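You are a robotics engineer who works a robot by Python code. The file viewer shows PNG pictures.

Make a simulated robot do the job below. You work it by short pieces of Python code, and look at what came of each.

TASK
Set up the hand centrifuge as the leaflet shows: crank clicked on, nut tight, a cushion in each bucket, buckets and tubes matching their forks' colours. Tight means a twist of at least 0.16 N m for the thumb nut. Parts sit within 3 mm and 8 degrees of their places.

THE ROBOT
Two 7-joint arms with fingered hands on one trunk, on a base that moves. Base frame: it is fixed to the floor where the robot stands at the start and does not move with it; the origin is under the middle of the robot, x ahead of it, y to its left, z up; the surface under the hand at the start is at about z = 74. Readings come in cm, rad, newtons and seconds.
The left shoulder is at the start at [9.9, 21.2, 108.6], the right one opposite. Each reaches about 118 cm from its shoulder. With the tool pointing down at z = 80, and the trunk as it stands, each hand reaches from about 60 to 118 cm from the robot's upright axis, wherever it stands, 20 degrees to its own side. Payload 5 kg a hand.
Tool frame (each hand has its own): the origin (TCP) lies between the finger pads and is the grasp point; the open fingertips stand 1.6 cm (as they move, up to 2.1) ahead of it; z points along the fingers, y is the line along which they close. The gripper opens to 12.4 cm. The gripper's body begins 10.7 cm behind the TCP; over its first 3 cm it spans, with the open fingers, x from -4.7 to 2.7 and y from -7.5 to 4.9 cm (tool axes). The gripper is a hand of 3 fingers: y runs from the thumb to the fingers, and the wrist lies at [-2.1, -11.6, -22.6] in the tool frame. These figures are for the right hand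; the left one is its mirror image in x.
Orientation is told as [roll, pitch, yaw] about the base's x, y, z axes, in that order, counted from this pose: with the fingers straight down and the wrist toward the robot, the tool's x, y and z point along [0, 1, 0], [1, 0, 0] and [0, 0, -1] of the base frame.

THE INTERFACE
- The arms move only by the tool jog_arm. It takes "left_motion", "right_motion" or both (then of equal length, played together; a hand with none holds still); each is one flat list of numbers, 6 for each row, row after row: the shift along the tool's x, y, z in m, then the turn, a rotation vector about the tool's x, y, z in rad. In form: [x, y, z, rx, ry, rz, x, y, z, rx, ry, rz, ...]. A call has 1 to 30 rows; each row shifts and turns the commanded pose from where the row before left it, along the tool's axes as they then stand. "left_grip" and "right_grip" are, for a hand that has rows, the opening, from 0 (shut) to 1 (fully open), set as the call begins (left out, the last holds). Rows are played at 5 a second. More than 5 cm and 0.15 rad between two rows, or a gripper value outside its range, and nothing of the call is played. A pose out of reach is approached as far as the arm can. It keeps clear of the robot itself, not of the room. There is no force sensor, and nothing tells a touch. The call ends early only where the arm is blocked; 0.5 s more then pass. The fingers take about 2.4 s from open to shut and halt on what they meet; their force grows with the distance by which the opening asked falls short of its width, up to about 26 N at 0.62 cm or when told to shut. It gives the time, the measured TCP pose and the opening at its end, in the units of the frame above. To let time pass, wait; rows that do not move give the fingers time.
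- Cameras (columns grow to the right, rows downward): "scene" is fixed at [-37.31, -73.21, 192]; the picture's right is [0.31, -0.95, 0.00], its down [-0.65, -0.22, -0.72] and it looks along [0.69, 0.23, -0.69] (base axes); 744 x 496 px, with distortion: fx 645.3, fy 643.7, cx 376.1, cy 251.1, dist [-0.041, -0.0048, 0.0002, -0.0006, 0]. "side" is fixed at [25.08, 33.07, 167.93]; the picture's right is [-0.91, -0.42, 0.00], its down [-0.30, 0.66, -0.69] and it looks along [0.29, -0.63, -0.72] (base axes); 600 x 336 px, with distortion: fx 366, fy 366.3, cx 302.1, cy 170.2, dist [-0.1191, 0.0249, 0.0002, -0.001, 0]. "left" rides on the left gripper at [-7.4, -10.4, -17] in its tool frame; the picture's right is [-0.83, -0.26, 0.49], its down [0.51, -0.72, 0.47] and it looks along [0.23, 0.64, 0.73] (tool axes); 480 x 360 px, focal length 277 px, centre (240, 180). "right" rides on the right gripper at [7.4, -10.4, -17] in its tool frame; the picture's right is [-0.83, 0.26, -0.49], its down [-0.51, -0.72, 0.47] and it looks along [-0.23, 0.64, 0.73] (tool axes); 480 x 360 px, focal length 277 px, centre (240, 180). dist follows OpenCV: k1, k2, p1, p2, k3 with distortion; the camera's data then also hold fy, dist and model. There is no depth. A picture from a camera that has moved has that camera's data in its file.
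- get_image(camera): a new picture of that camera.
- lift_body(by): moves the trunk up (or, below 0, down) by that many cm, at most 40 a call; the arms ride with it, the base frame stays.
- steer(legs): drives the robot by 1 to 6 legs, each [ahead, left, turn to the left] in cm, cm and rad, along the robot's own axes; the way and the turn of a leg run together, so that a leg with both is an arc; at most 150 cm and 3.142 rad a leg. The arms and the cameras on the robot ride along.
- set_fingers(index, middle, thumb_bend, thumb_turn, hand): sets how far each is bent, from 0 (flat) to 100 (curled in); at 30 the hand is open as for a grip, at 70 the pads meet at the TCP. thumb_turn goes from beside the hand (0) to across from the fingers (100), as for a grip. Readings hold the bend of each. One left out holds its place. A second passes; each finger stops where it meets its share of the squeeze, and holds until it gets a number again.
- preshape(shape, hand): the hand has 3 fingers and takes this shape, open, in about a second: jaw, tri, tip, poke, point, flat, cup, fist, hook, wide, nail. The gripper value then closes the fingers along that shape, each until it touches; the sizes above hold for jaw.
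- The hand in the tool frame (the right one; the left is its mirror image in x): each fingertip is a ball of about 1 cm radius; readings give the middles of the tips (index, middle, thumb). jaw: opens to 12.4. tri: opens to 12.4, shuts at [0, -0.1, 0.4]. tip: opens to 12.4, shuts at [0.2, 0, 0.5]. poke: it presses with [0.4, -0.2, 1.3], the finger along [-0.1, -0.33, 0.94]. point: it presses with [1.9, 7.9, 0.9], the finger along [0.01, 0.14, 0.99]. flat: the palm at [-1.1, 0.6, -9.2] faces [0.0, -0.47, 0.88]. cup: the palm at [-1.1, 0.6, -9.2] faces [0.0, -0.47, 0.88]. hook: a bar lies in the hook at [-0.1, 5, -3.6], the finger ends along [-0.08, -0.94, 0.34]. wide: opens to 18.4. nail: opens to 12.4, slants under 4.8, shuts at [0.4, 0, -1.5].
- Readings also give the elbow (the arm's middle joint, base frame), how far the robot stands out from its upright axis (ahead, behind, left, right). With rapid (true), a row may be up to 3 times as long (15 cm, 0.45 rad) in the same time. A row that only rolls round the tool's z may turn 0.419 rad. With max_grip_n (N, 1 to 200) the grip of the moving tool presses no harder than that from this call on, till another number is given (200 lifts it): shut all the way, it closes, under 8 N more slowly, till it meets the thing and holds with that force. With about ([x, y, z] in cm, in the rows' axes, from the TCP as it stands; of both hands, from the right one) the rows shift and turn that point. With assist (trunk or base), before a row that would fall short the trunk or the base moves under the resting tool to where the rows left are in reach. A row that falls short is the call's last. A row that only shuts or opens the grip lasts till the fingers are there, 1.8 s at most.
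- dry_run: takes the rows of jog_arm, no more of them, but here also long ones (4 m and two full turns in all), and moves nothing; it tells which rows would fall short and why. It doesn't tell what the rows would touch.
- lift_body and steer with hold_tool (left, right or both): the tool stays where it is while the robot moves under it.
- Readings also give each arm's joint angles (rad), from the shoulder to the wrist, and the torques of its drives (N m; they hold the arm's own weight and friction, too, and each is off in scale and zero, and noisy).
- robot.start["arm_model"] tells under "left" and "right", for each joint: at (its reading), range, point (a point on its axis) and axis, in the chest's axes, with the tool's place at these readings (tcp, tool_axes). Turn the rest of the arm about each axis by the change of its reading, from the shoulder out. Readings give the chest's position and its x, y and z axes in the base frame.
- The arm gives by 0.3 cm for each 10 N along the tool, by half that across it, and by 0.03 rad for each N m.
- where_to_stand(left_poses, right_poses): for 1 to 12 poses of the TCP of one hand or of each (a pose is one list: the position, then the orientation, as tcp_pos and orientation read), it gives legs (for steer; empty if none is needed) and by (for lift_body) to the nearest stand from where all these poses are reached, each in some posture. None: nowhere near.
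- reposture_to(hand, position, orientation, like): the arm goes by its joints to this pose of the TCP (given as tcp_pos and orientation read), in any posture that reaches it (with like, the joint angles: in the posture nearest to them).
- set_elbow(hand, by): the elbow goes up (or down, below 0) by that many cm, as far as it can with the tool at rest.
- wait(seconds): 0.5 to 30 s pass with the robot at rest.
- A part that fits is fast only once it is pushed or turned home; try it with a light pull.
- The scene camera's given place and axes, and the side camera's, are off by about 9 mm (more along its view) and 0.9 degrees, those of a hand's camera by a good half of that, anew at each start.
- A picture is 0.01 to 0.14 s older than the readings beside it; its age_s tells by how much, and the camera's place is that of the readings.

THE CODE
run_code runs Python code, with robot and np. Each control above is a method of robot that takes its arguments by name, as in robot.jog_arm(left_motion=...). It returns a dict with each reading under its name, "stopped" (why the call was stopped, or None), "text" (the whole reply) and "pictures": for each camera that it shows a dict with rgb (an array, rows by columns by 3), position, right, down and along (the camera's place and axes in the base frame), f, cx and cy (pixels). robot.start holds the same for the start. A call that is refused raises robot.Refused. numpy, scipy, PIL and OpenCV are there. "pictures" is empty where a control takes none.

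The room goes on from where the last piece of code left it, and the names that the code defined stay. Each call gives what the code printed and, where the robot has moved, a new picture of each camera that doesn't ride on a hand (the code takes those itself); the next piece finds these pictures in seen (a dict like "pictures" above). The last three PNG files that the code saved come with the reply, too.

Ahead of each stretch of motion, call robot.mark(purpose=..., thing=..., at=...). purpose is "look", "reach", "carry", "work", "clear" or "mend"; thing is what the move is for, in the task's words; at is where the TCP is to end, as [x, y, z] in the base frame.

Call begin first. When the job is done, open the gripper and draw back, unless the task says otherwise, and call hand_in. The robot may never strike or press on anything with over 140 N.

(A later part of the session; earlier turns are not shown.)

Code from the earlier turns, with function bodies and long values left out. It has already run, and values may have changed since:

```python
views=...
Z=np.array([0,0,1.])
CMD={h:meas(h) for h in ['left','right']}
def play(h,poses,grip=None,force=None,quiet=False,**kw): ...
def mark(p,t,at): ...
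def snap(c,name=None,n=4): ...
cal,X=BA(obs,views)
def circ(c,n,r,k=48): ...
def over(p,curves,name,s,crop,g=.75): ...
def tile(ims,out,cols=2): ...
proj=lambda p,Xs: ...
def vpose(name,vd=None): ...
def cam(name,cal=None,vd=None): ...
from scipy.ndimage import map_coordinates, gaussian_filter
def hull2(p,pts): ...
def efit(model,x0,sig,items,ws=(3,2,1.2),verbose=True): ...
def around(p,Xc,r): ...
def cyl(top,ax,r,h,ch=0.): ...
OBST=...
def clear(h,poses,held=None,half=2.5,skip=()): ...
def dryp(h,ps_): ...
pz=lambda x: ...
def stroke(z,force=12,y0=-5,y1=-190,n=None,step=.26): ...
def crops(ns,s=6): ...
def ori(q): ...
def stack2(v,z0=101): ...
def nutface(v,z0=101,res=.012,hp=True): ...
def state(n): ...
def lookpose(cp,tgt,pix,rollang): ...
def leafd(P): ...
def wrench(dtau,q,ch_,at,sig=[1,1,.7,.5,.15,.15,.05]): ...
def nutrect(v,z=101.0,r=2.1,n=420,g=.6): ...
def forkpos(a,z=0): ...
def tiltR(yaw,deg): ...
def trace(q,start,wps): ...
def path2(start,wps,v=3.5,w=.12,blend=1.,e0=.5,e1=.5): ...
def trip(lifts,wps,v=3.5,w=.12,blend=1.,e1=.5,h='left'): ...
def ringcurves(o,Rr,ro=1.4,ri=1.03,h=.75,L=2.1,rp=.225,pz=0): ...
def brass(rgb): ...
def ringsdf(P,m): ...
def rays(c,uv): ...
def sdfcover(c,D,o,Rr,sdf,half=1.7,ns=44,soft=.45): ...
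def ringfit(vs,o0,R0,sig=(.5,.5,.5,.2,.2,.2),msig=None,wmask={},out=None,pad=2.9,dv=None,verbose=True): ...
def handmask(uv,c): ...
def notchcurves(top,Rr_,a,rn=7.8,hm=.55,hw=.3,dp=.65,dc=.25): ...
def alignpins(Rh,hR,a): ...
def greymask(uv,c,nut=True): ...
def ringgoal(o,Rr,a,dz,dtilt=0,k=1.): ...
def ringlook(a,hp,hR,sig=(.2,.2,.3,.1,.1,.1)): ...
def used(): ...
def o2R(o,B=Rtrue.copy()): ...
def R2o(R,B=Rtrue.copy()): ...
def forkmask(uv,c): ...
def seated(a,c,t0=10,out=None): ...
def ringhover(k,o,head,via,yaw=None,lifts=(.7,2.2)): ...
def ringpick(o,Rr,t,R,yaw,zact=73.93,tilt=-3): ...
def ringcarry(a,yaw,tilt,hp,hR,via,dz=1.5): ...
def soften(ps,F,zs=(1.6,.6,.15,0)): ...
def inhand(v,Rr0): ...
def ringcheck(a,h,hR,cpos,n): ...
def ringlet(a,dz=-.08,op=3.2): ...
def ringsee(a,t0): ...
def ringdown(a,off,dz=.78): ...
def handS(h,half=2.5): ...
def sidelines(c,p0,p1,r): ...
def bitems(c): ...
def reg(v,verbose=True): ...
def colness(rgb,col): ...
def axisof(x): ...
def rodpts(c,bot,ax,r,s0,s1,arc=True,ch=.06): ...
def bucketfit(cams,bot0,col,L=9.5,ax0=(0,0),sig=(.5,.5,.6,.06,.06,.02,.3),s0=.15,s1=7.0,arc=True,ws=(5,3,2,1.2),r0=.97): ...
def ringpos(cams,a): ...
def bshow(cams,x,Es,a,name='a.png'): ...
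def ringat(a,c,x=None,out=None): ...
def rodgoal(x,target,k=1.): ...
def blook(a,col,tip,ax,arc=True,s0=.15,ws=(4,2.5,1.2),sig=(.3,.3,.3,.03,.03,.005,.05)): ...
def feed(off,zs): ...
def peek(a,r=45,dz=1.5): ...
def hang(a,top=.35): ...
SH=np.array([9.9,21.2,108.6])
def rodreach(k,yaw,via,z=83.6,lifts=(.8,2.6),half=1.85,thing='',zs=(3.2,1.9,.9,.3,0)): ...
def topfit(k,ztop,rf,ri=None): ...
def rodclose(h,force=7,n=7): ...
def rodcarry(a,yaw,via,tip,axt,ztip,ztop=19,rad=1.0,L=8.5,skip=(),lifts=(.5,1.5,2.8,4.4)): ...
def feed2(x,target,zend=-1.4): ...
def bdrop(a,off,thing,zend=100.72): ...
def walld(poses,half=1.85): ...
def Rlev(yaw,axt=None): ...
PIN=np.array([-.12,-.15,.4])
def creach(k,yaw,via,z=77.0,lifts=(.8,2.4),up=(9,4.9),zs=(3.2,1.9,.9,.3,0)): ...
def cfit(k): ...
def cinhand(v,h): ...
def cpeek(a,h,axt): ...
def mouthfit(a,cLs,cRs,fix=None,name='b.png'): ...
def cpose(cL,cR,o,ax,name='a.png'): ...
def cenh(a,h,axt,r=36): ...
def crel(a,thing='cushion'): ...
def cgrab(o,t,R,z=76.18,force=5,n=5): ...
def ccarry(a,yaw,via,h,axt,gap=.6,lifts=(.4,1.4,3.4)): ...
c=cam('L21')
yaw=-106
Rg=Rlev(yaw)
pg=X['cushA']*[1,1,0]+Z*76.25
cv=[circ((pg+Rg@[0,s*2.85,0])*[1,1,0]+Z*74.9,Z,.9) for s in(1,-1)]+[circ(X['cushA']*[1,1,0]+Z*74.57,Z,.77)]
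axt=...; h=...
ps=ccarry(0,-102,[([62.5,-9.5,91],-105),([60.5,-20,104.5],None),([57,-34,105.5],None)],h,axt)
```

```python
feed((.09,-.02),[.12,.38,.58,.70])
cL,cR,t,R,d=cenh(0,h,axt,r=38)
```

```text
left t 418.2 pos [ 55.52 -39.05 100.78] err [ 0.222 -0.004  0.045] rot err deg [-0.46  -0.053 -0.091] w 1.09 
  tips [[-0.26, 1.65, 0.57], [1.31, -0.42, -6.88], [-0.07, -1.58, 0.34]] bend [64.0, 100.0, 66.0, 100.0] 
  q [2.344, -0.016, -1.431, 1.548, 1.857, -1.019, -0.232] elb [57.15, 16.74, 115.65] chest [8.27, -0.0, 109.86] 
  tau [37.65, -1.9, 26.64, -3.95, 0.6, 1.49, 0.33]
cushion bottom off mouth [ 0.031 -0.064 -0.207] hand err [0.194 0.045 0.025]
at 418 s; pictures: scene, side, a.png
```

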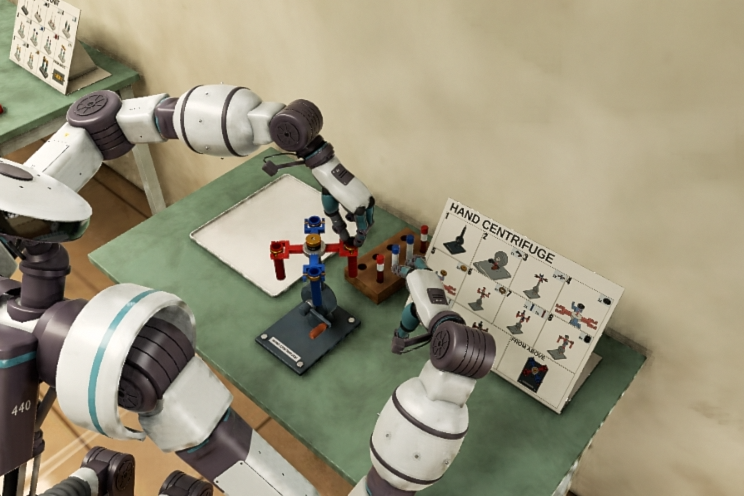

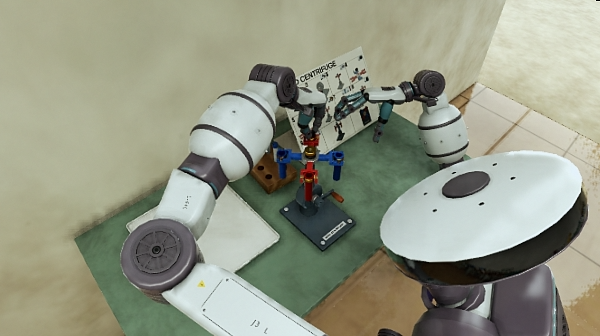

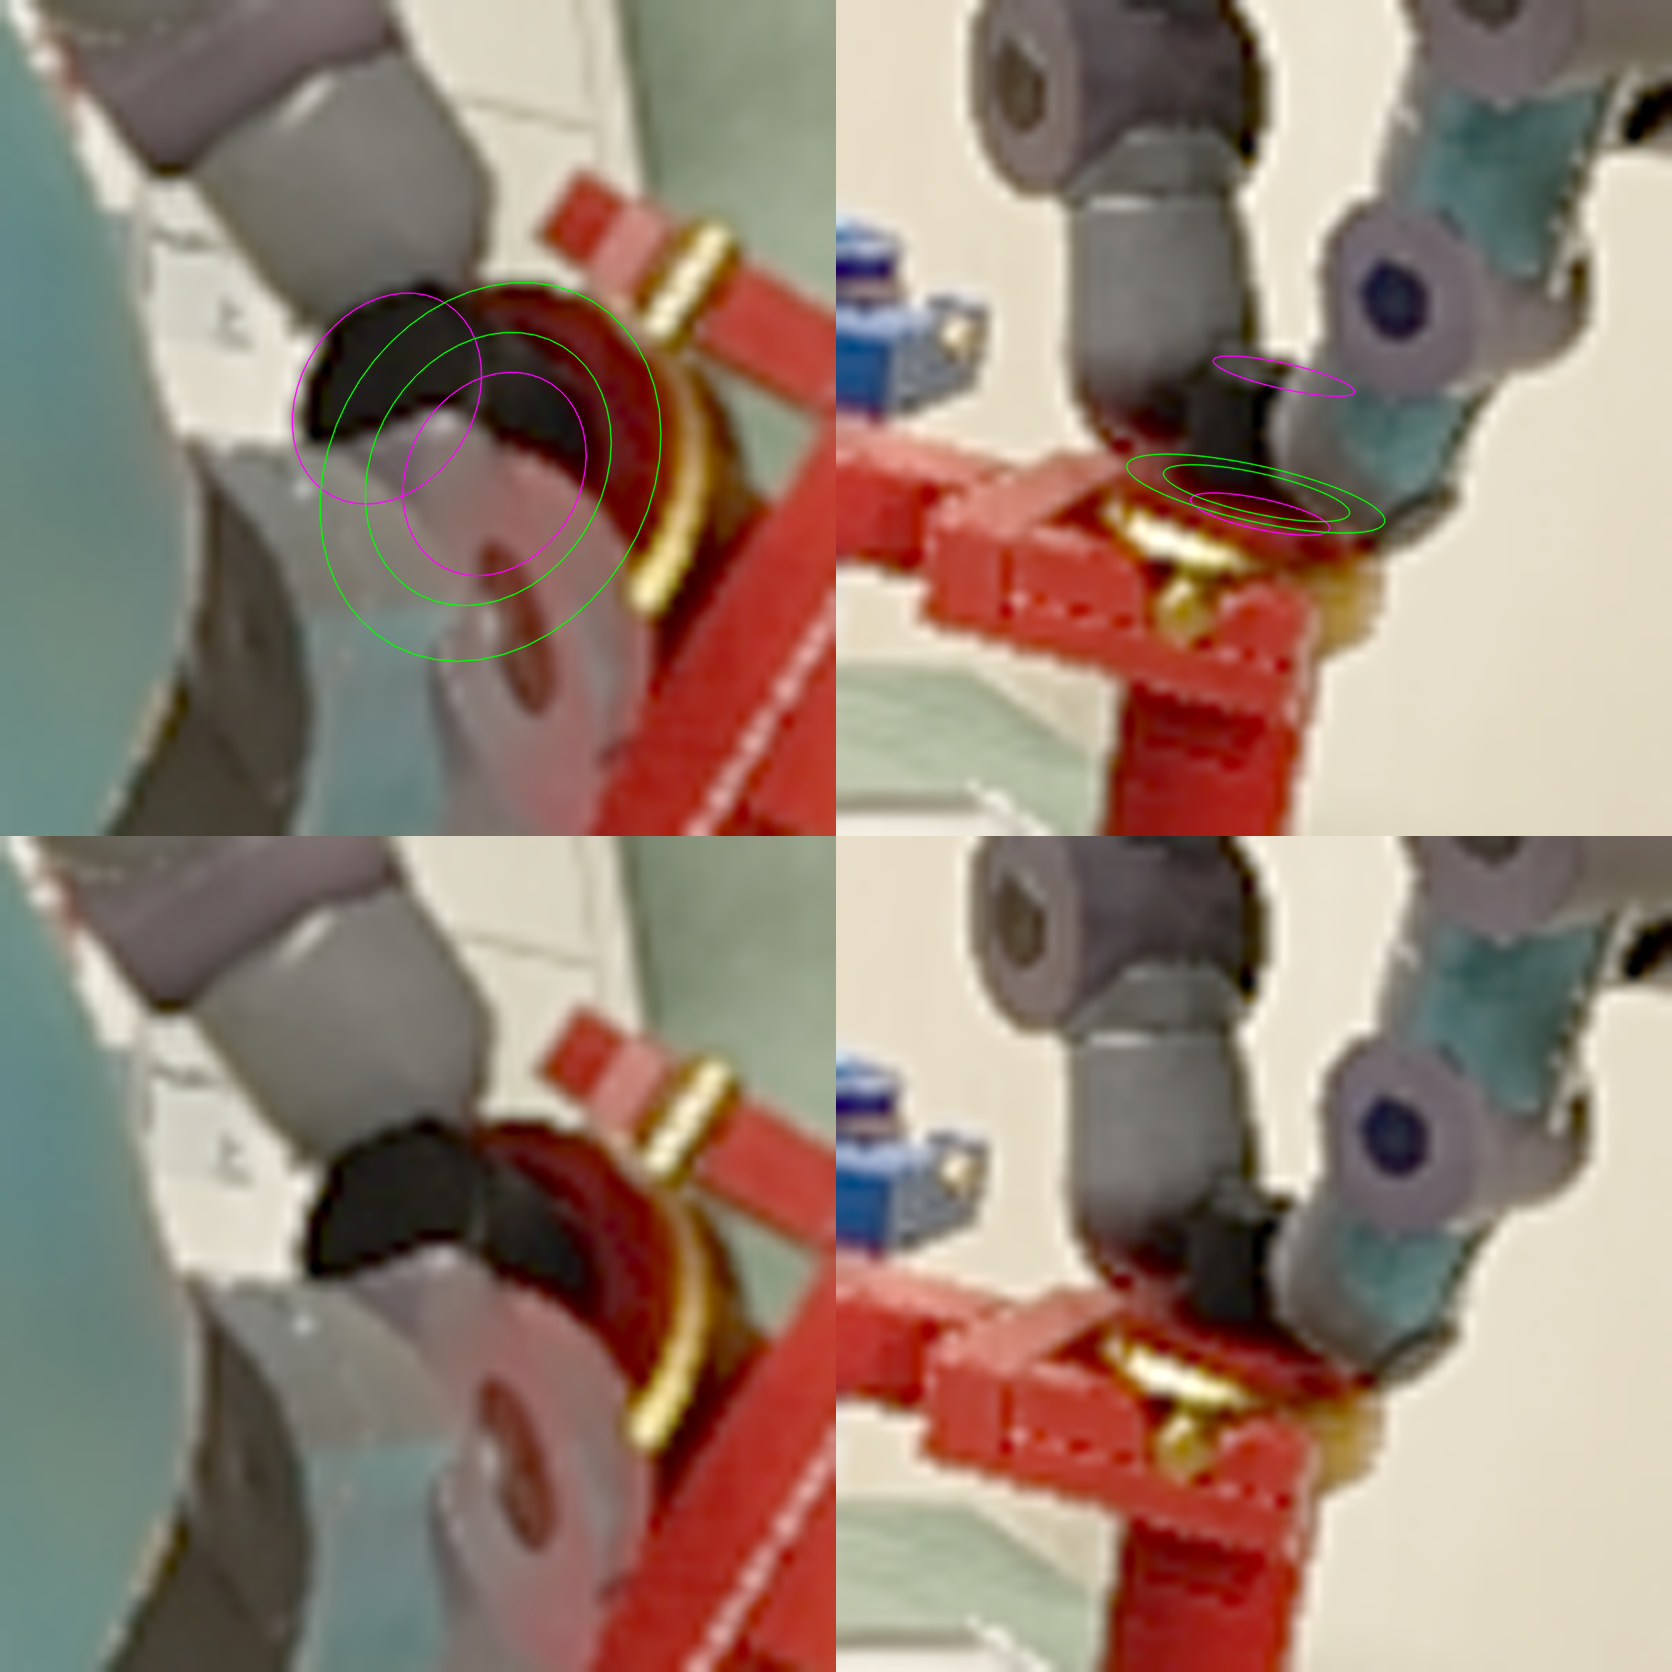

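```python
cL,cR,t,R=crel(0)
over(cL,[],'b.png',3,(0,0,480,360),g=.6);
```

```text
left t 420.0 pos [ 55.51 -39.05 100.8 ] err [ 0.212 -0.004  0.065] rot err deg [-0.46  -0.053 -0.091] w 3.68 
  tips [[-0.1, 2.8, 0.53], [1.19, -0.45, -5.68], [-0.03, -2.88, 0.41]] bend [58.0, 93.0, 59.0, 100.0] 
  q [2.344, -0.016, -1.431, 1.548, 1.857, -1.019, -0.232] elb [57.03, 16.79, 115.93] chest [8.26, -0.0, 109.86] 
  tau [36.69, -3.31, 26.73, -3.84, 0.66, 1.33, 0.17]
B220 rotor [ 52.568 -31.634  98.851] tilt deg [-0.109  0.046] yaw -68.66924229726519 sd [0.006 0.007 0.022] [0.109 0.139 0.052] n [np.int64(110)] rest [-0.039] res 0.16087893457402086
RB220 rotor [ 52.265 -31.847  98.79 ] tilt deg [ 0.222 -0.026] yaw -68.65991102774971 sd [0.081 0.07  0.027] [0.047 0.048 0.031] n [np.int64(82)] rest [0.056] res 0.23057991491843907
at 420 s; pictures: scene, side, a.png, b.png
```

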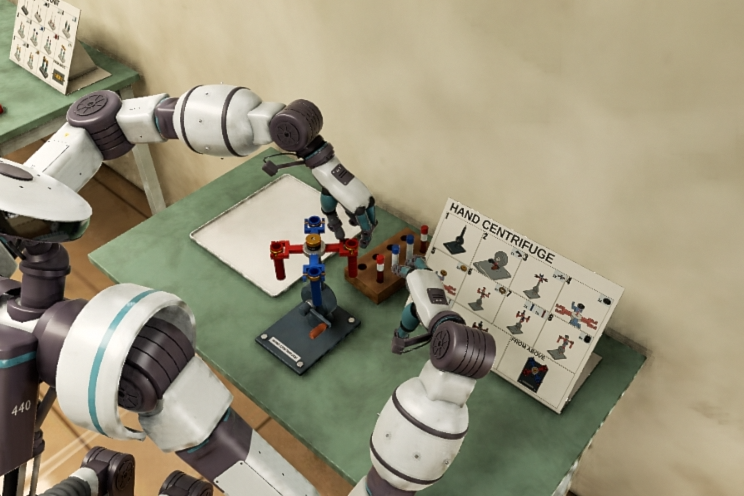

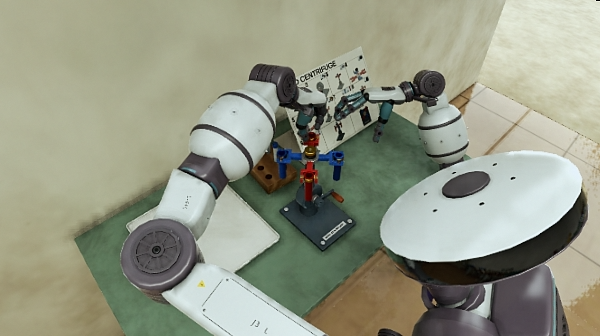

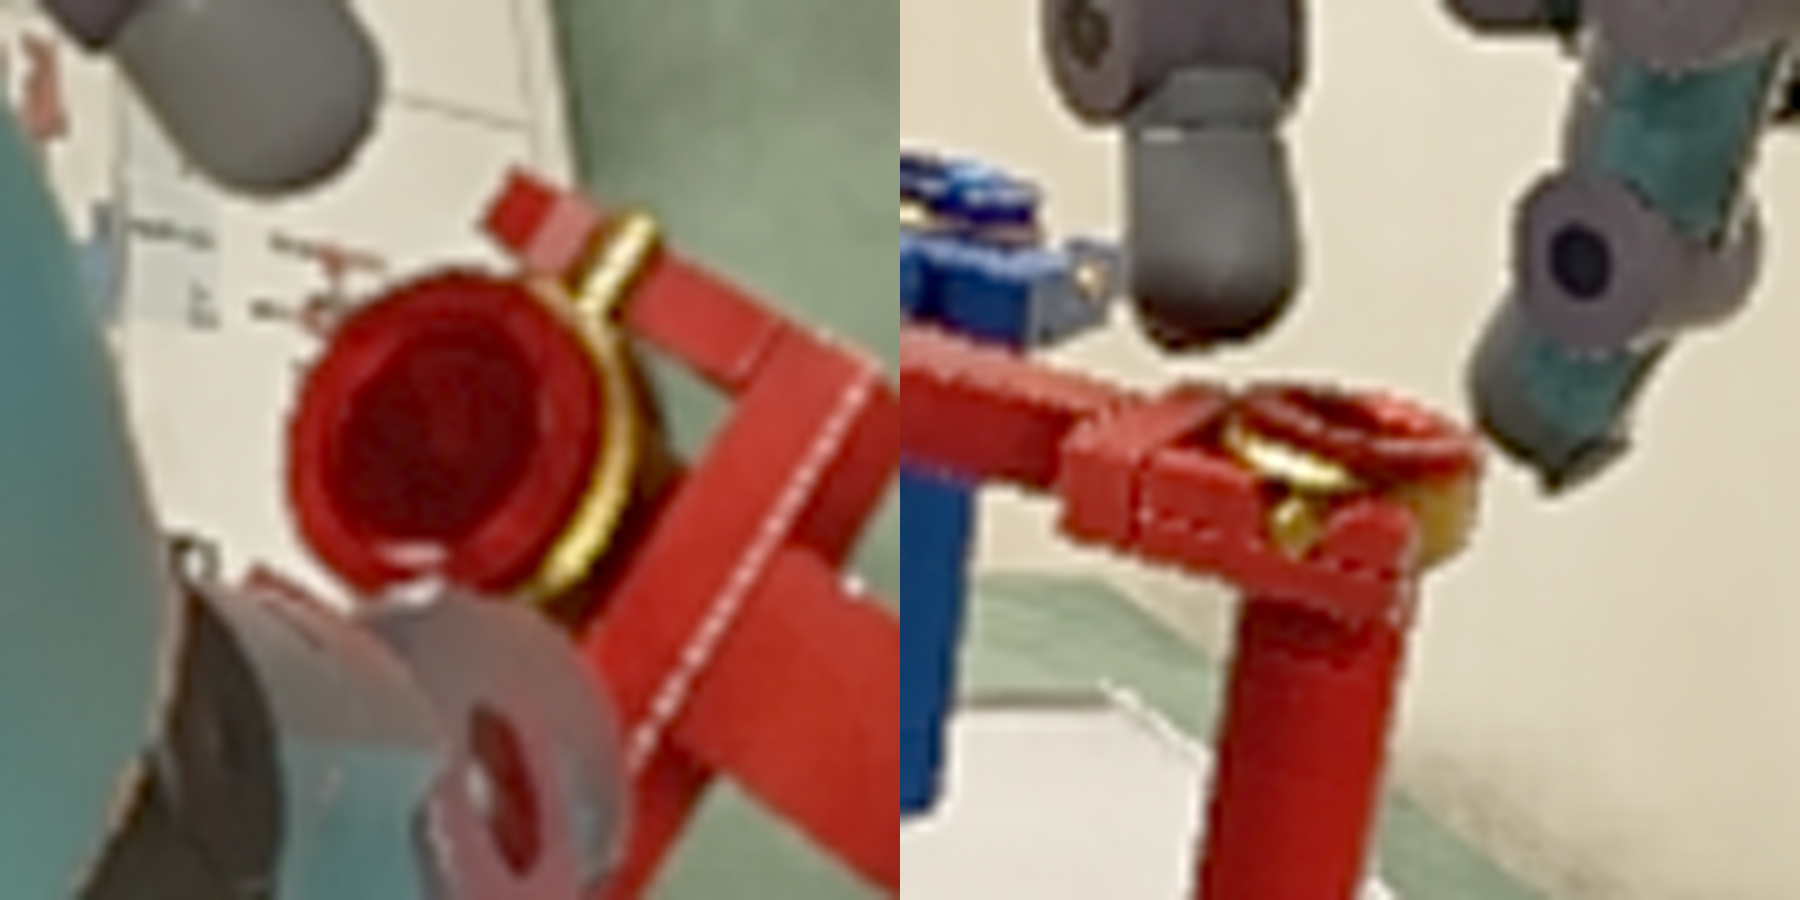

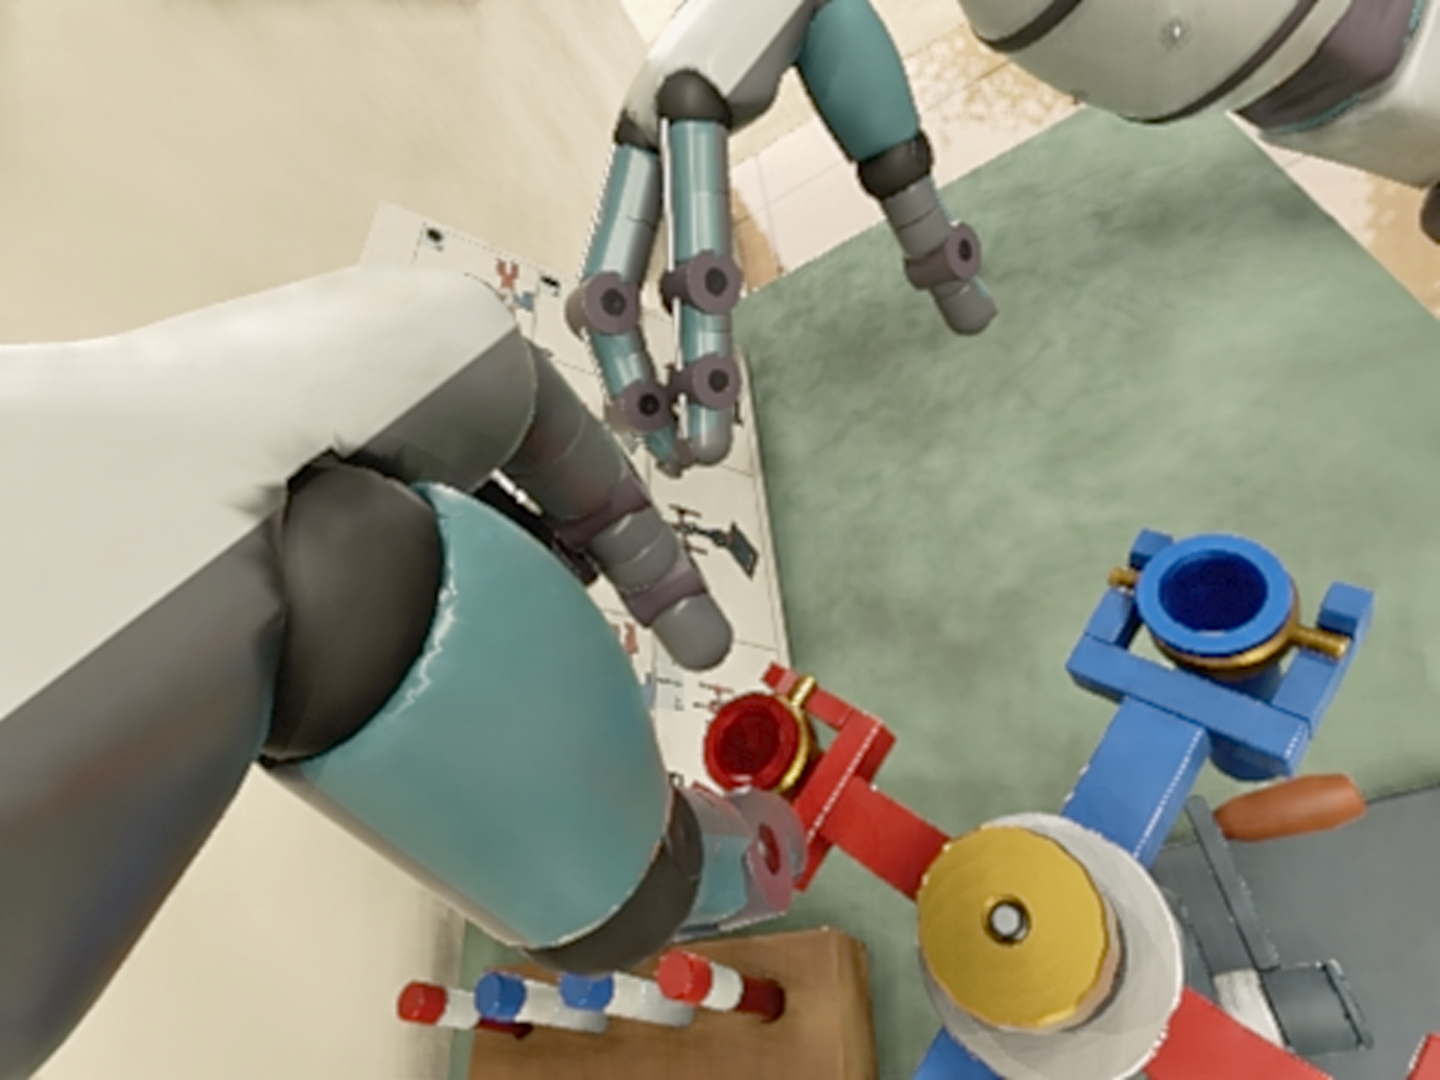

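```python
vs=[k for k in views if views[k][0]=='left'][-6:];print(vs)
cA=reg('B216',False)[0] if 'B216' in views else None
cB=reg('B200',False)[0]
TK=['tR1','tB1','tB2','tR2']
def tcv(k): return [circ(X[k],Z,.8),circ(X[k]-Z*1.5,Z,.8),circ(X[k]*[1,1,0]+Z*78.05,Z,.7)]
cv=sum([tcv(k) for k in TK],[])
a1=over(cA,cv,None,10,(130,300,300,360),g=.7);a0=over(cA,[],None,10,(130,300,300,360),g=.7)
tile([a1,a0],'a.png',cols=1)
tile([over(cB,q,None,9,(210,140,310,230),g=.7) for q in(cv,[])],'b.png')
```

```text
['C213', 'C214', 'C215', 'B216', 'B218', 'B220']
at 420 s; pictures: a.png, b.png
```

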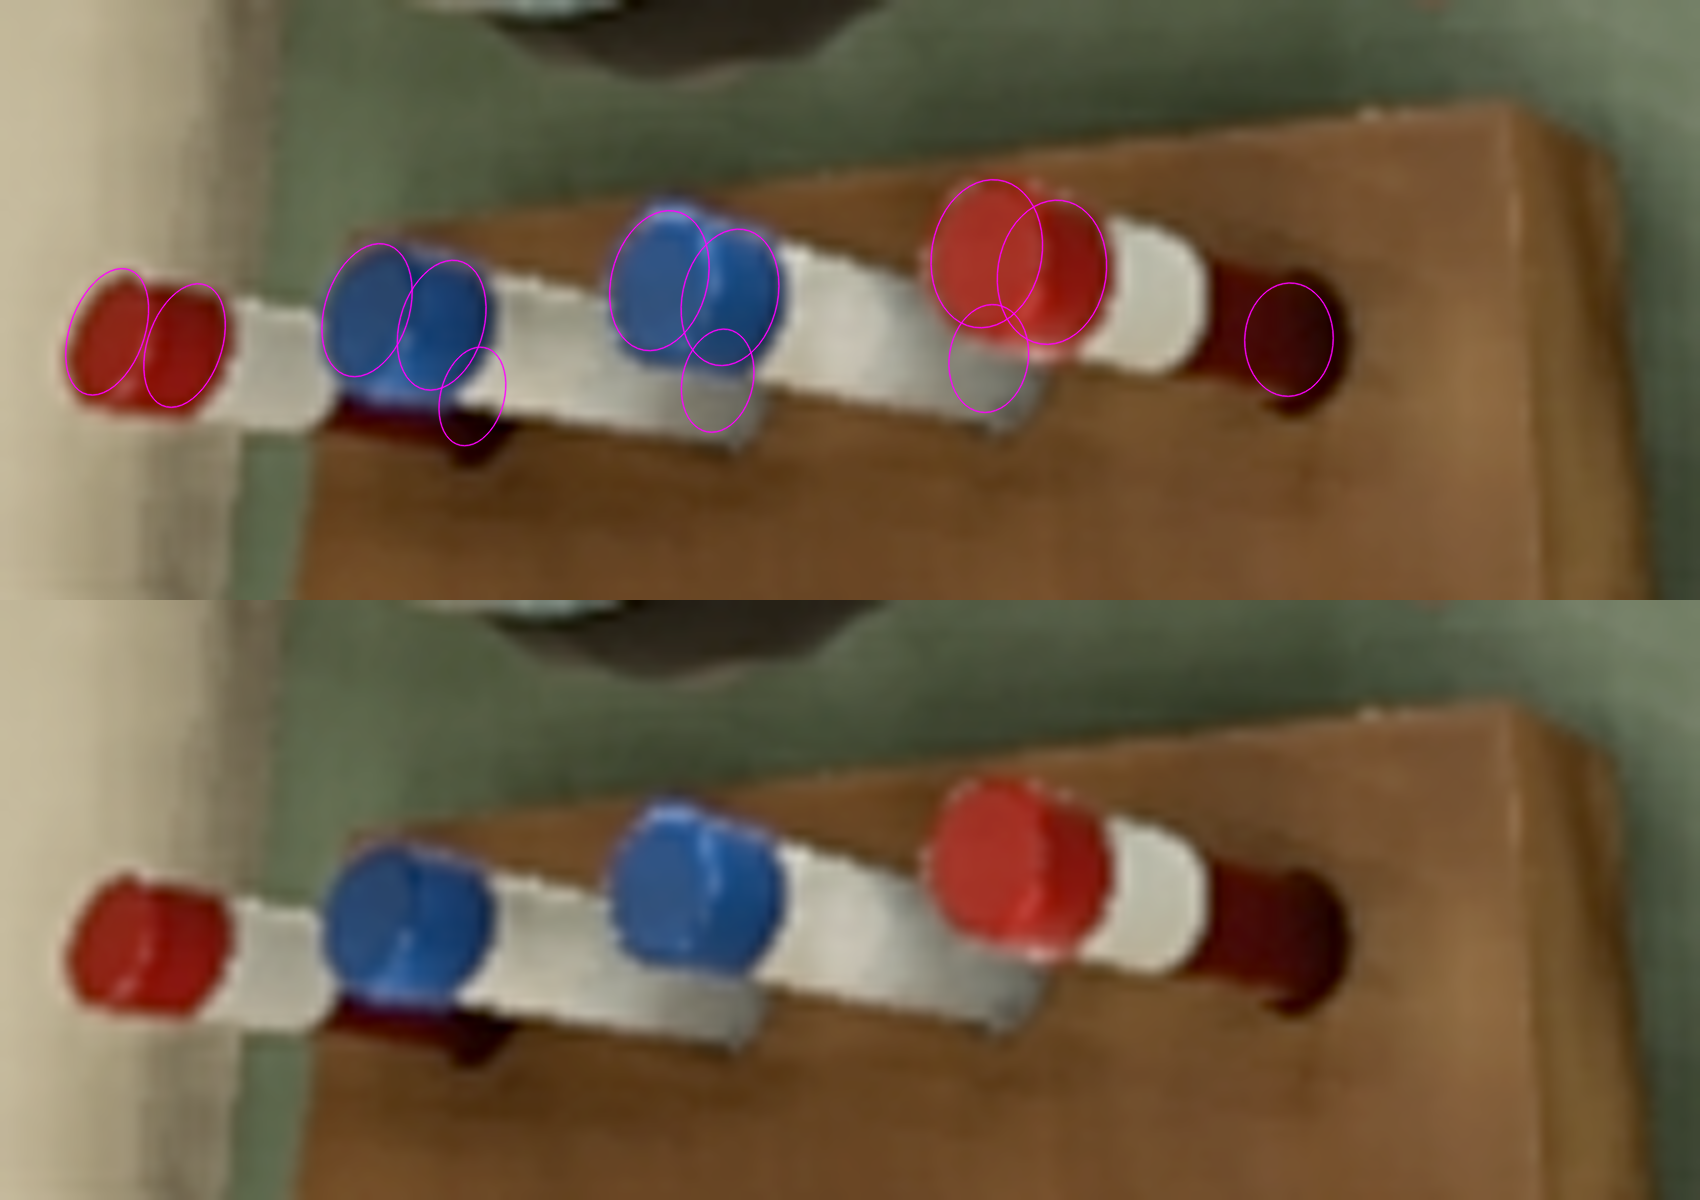

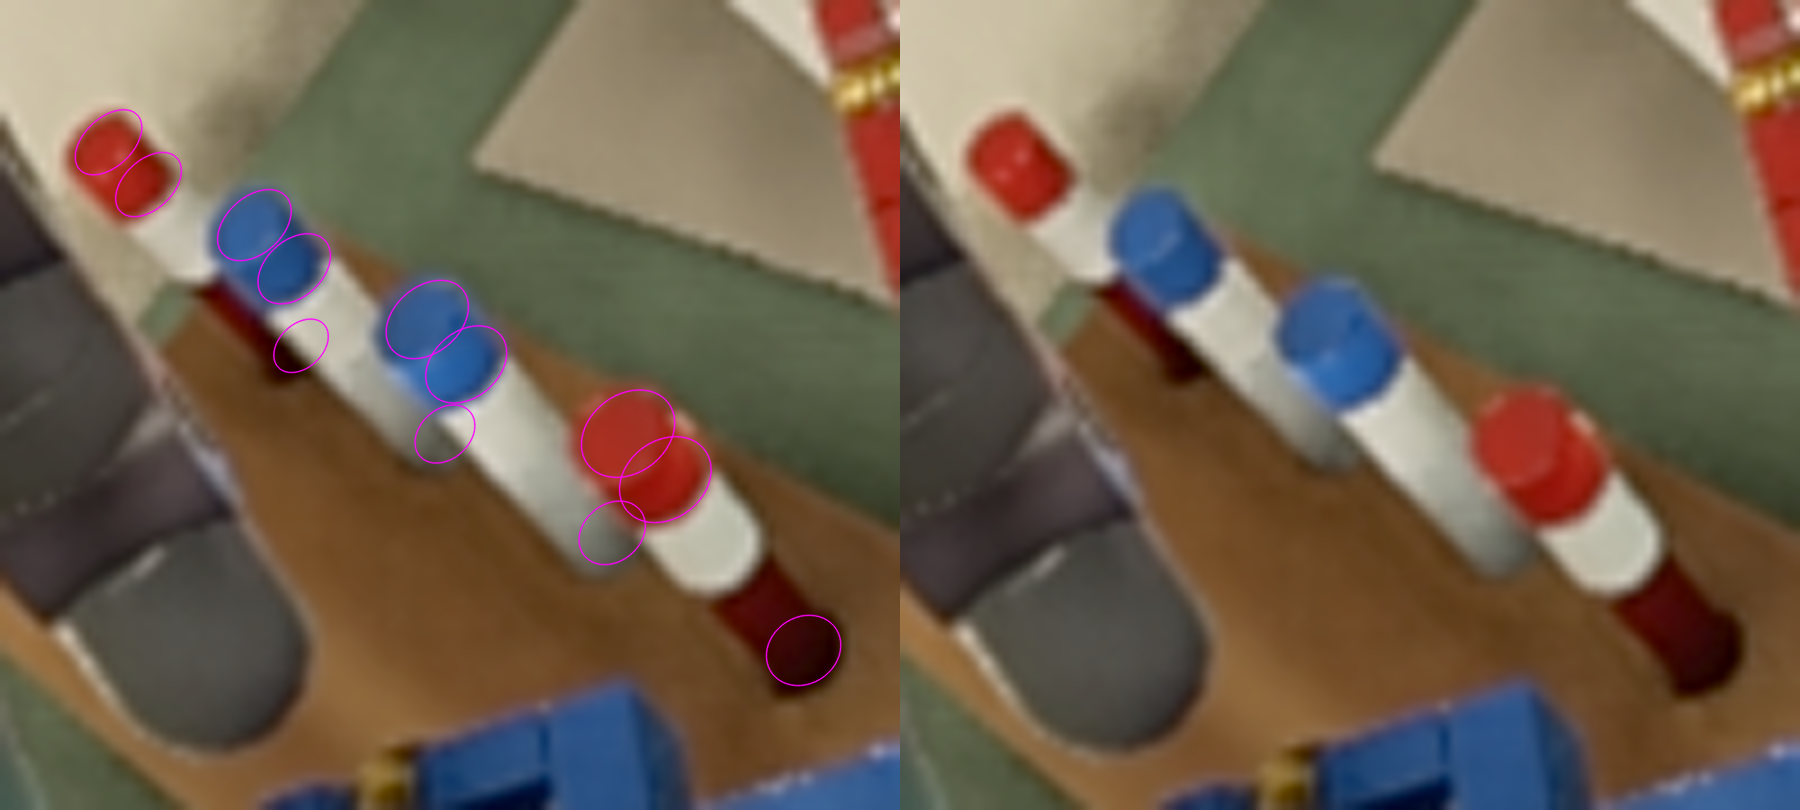

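```python
def capfit(k,cams,x0=None,sig=(.15,.15,.1,.05,.1)):
    col=k[1]
    def hl(x,c): return ori(hull2(c,cyl(x[:3],Z,x[3],x[4],.08)))
    def kp(c):
        cm=colness(c['rgb'],col)
        def f(c_,n):
            gi=lambda q:map_coordinates(cm,[q[:,1],q[:,0]],order=1,mode='nearest')
            return (gi(c_-2*n)>0)&(gi(c_+2.2*n)<0)
        return f
    its=[dict(cam=c,curve=hl,pol=0,keep=kp(c),thr=10) for c in cams]
    x,Es=efit(None,np.r_[X[k],.87,1.5] if x0 is None else x0,sig,its,ws=(2.5,1.5,1.),verbose=False)
    return x,[len(E) for E in Es]
for k in TK:
    x,n=capfit(k,[cA,cB]);print(k,x,n,x[:3]-X[k])
print(OBST['leafL'],OBST['tR1'],OBST['nut'])
e0,e1,_=OBST['leafL']
tile([over(c,[np.linspace(e0,e1,10)],None,2,(0,0,480,360),g=.7) for c in(cB,cam('B191'))],'a.png')
for k in TK:
    for yaw in(-145,-135,-125,-115,-105,-95,-85,-75,-65,-55):
        P=[(X[k]*[1,1,0]+Z*z,Rlev(yaw)) for z in(100,95,90,87.5,85.5)]
        cl=clear('left',P,half=1.7,skip=[k]);wd=walld(P,1.7)
        dist=np.linalg.norm(P[-1][0]+P[-1][1]@[2.1,-11.6,-22.6]-SH)
        print(k,yaw,[(c_[0][0],c_[1][1]) for c_ in cl[:3]],'wall %.1f reach %.1f'%(wd,dist))
```

```text
tR1 [ 65.763 -41.607  86.692   0.845   1.822] [55, 47] [-0.282  0.353  0.799]
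tB1 [ 70.02  -43.981  86.585   0.886   1.647] [56, 41] [-0.398  0.414  0.702]
tB2 [ 73.867 -45.801  87.262   0.826   1.677] [51, 40] [-0.956  0.966  1.369]
tR2 [ 79.23  -49.061  85.926   0.835   1.743] [51, 34] [0.038 0.128 0.038]
(array([ 60.8, -49. ,  74.5]), array([ 74.6, -55.2, 100.6]), 0.3) (array([ 66.045, -41.961,  85.392]), array([ 66.045, -41.961,  77.892]), 0.9) (array([ 52.445, -31.712, 100.   ]), array([ 52.445, -31.712, 100.1  ]), 1.9)
tR1 -145 [(2.4, 'tB1'), (4.6, 'pr01'), (5.6, 'bk0')] wall 9.2 reach 88.9
tR1 -135 [(2.9, 'tB1'), (4.9, 'pr01'), (5.6, 'leafL')] wall 11.0 reach 86.8
tR1 -125 [(3.3, 'tB1'), (3.8, 'pr1-1'), (4.1, 'bk1')] wall 13.0 reach 84.6
tR1 -115 [(2.2, 'bk1'), (2.2, 'pr1-1'), (3.1, 'pr11')] wall 15.2 reach 82.4
tR1 -105 [(0.7, 'bk1'), (1.1, 'pr1-1'), (2.0, 'pr11')] wall 17.4 reach 80.2
tR1 -95 [(0.4, 'bk1'), (1.0, 'pr1-1'), (1.2, 'arm1')] wall 18.7 reach 78.1
tR1 -85 [(1.0, 'bar1'), (1.0, 'pr1-1'), (1.1, 'arm1')] wall 18.6 reach 76.2
tR1 -75 [(0.1, 'nut'), (1.4, 'stud'), (1.5, 'arm1')] wall 18.5 reach 74.5
tR1 -65 [(0.2, 'nut'), (0.8, 'arm0'), (1.3, 'bar0')] wall 18.2 reach 73.2
tR1 -55 [(0.6, 'tB1'), (0.8, 'arm0'), (0.9, 'bar0')] wall 17.9 reach 72.3
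tB1 -145 [(2.4, 'tB2'), (2.5, 'tR1'), (2.6, 'leafL')] wall 4.2 reach 93.8
tB1 -135 [(2.1, 'leafL'), (2.8, 'tB2'), (2.9, 'tR1')] wall 6.0 reach 91.7
tB1 -125 [(1.8, 'leafL'), (3.3, 'tB2'), (3.4, 'tR1')] wall 8.0 reach 89.5
tB1 -115 [(1.8, 'leafL'), (3.4, 'tR1'), (3.7, 'tB2')] wall 10.2 reach 87.3
tB1 -105 [(1.8, 'leafL'), (3.0, 'tR1'), (3.3, 'tB2')] wall 12.4 reach 85.1
tB1 -95 [(1.7, 'leafL'), (2.4, 'pr1-1'), (2.5, 'tR1')] wall 13.8 reach 83.0
tB1 -85 [(1.9, 'leafL'), (2.0, 'tR1'), (2.4, 'pr1-1')] wall 13.6 reach 81.1
tB1 -75 [(1.5, 'tR1'), (1.9, 'tB2'), (2.3, 'leafL')] wall 13.5 reach 79.4
tB1 -65 [(1.0, 'tR1'), (1.3, 'tB2'), (1.5, 'pr01')] wall 13.2 reach 78.1
tB1 -55 [(0.4, 'tR1'), (0.7, 'tB2'), (1.0, 'bk0')] wall 12.9 reach 77.1
tB2 -145 [(1.3, 'leafL'), (2.4, 'tB1'), (2.4, 'tR2')] wall -0.8 reach 98.7
tB2 -135 [(1.1, 'leafL'), (2.9, 'tB1'), (2.9, 'tR2')] wall 1.1 reach 96.6
tB2 -125 [(1.3, 'leafL'), (3.3, 'tB1'), (3.3, 'tR2')] wall 3.1 reach 94.4
tB2 -115 [(1.3, 'leafL'), (3.4, 'tB1'), (3.7, 'tR2')] wall 5.2 reach 92.2
tB2 -105 [(1.3, 'leafL'), (3.0, 'tB1'), (3.2, 'tR2')] wall 7.4 reach 90.0
tB2 -95 [(1.5, 'leafL'), (2.5, 'tB1'), (2.8, 'tR2')] wall 8.8 reach 87.9
tB2 -85 [(1.6, 'leafL'), (2.1, 'tB1'), (2.3, 'tR2')] wall 8.6 reach 86.0
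tB2 -75 [(1.6, 'tB1'), (1.8, 'tR2'), (2.0, 'leafL')] wall 8.5 reach 84.3
tB2 -65 [(1.0, 'tB1'), (1.3, 'tR2'), (2.6, 'leafL')] wall 8.2 reach 82.9
tB2 -55 [(0.5, 'tB1'), (0.6, 'tR2'), (3.2, 'leafL')] wall 7.9 reach 81.9
tR2 -145 [(1.0, 'leafL'), (2.5, 'tB2'), (6.7, 'tB1')] wall -5.7 reach 103.7
tR2 -135 [(1.3, 'leafL'), (2.9, 'tB2'), (7.4, 'tB1')] wall -3.9 reach 101.6
tR2 -125 [(1.2, 'leafL'), (3.4, 'tB2'), (8.0, 'tB1')] wall -1.9 reach 99.4
tR2 -115 [(1.3, 'leafL'), (3.4, 'tB2'), (8.1, 'tB1')] wall 0.2 reach 97.1
tR2 -105 [(1.6, 'leafL'), (3.0, 'tB2'), (7.6, 'tB1')] wall 2.5 reach 94.9
tR2 -95 [(2.2, 'leafL'), (2.5, 'tB2'), (6.9, 'tB1')] wall 3.8 reach 92.8
tR2 -85 [(2.0, 'tB2'), (2.9, 'leafL'), (6.2, 'tB1')] wall 3.6 reach 90.9
tR2 -75 [(1.5, 'tB2'), (3.4, 'leafL'), (5.4, 'tB1')] wall 3.5 reach 89.2
tR2 -65 [(1.0, 'tB2'), (3.7, 'leafL'), (4.7, 'tB1')] wall 3.2 reach 87.8
tR2 -55 [(0.4, 'tB2'), (4.0, 'leafL'), (4.1, 'tB1')] wall 3.0 reach 86.7
at 420 s; pictures: a.png
```

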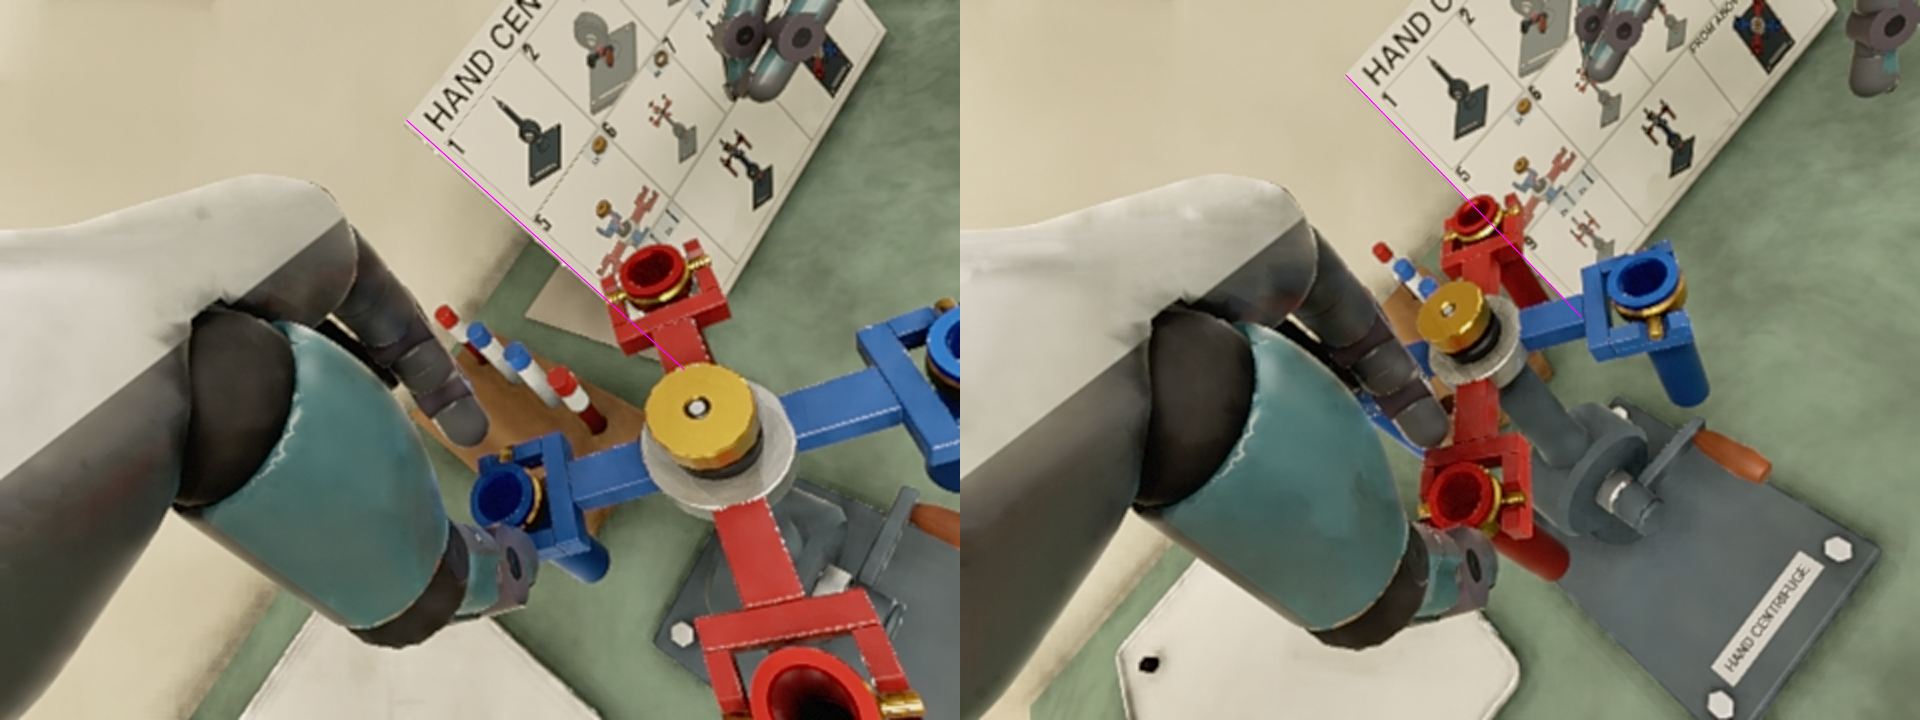

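```python
def handover(vL,vR,half,s=4):
    c=reg(vR,False)[0];t,R=reg(vL,False)[1];S=handS('left',half);W=S[:,:3]@R.T+t
    return over(c,[circ(w,c['position']-w,r,20) for w,r in zip(W,S[:,3])],None,s,(0,0,240,240),g=.7),c,t,R
a1,c,t,R=handover('B200','RB200',1.8);print(proj(c,t))
S=handS('left',1.8);W=S[:,:3]@R.T+t
over(c,[circ(w,c['position']-w,r,20) for w,r in zip(W,S[:,3])],'a.png',5,(0,0,330,220),g=.7);
```

```text
[[141.36   86.087]]
at 420 s; pictures: a.png
```

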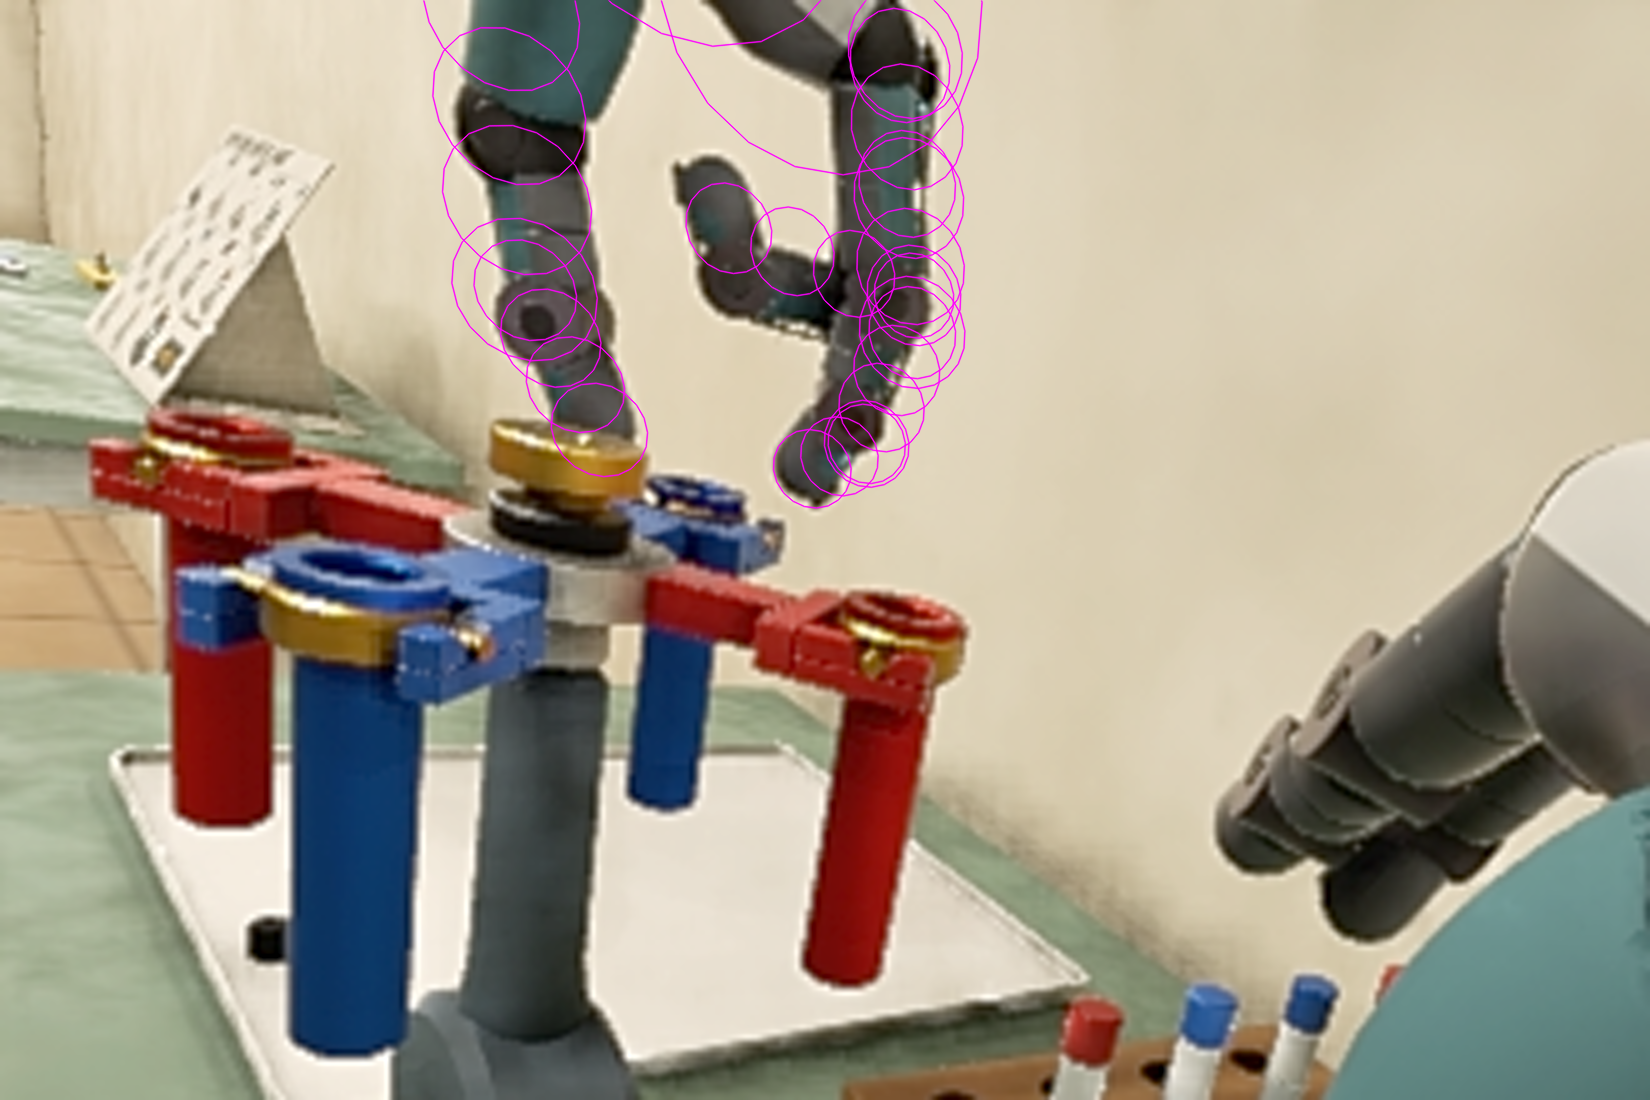

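```python
TZ=85.89;CAPR=.86;CAPH=1.6
def treach(k,yaw,via,z=85.5,lifts=(.8,2.4),up=(9,4.9),zs=(3.2,1.9,.9,.3,0),need=.8):
    Rg=Rlev(yaw);pg=(X[k]-Rg@PIN)*[1,1,0]+Z*z+[-.05,.05,0]
    ps=trip(lifts,via+[(pg+Z*u,Rg) for u in up],v=3.2,w=.12,e1=.7)
    ps=ps+[(pg+Z*q,Rg) for q in zs]
    cl=clear('left',ps[len(lifts):],half=1.8,skip=[k]);print(len(ps),[(c_[0],c_[1][1]) for c_ in cl[:4]],'wall',round(walld(ps),1))
    return ps if dryp('left',ps) and cl[0][0][0]>need and walld(ps)>2 else None
def tfit(k):
    v='C%d'%len(views);snap('left',v,n=6);c=cam(v);t,R=vpose(v)
    x,n=capfit(k,[c],np.r_[X[k],CAPR,CAPH],sig=(.2,.2,.002,.03,.1));o=x[:3];h=R.T@(o-t)
    print(k,'cap',x,n,'off',o-X[k],'in tool',h,'hand err',t-CMD['left'][0])
    over(c,[circ(o,Z,x[3]-.06),circ(o-Z*x[4],Z,x[3]),circ(o*[1,1,0]+Z*78.05,Z,.77)],'a.png',8,(190,180,330,310),g=.6);return o,t,R
R0=CMD['left'][1]
ps=treach('tR1',-131,[(np.array([59.5,-40.3,104.3]),Rlev(-116)),(np.array([65,-41.8,101.]),Rlev(-130))])
if ps:
    mark('reach','red tube',ps[-1][0]);play('left',ps,grip=3.6/12.4,force=200);o,t,R=tfit('tR1')
```

```text
15 [((3.0, 10), 'tB1'), ((3.1, 0), 'pr01'), ((3.2, 0), 'bar0'), ((3.2, 0), 'bk0')] wall 11.8
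left t 423.3 pos [ 65.98 -42.13  85.74] err [-0.02  -0.042  0.24 ] rot err deg [-0.294 -0.108  0.207] w 3.68 
  tips [[-0.1, 2.8, 0.53], [1.19, -0.45, -5.68], [-0.03, -2.88, 0.41]] bend [58.0, 93.0, 59.0, 100.0] 
  q [2.168, -0.262, -1.539, 0.902, 2.162, -1.292, -1.211] elb [55.12, 5.24, 107.49] chest [8.26, -0.0, 109.86] 
  tau [42.08, -6.6, 21.11, -1.14, 1.58, 0.53, 0.15]
tR1 cap [ 66.023 -42.042  85.892   0.857   1.856] [94] off [-0.022 -0.082  0.   ] in tool [-0.039 -0.022 -0.2  ] hand err [ 0.033 -0.005  0.194]
at 423 s; pictures: scene, side, a.png
```

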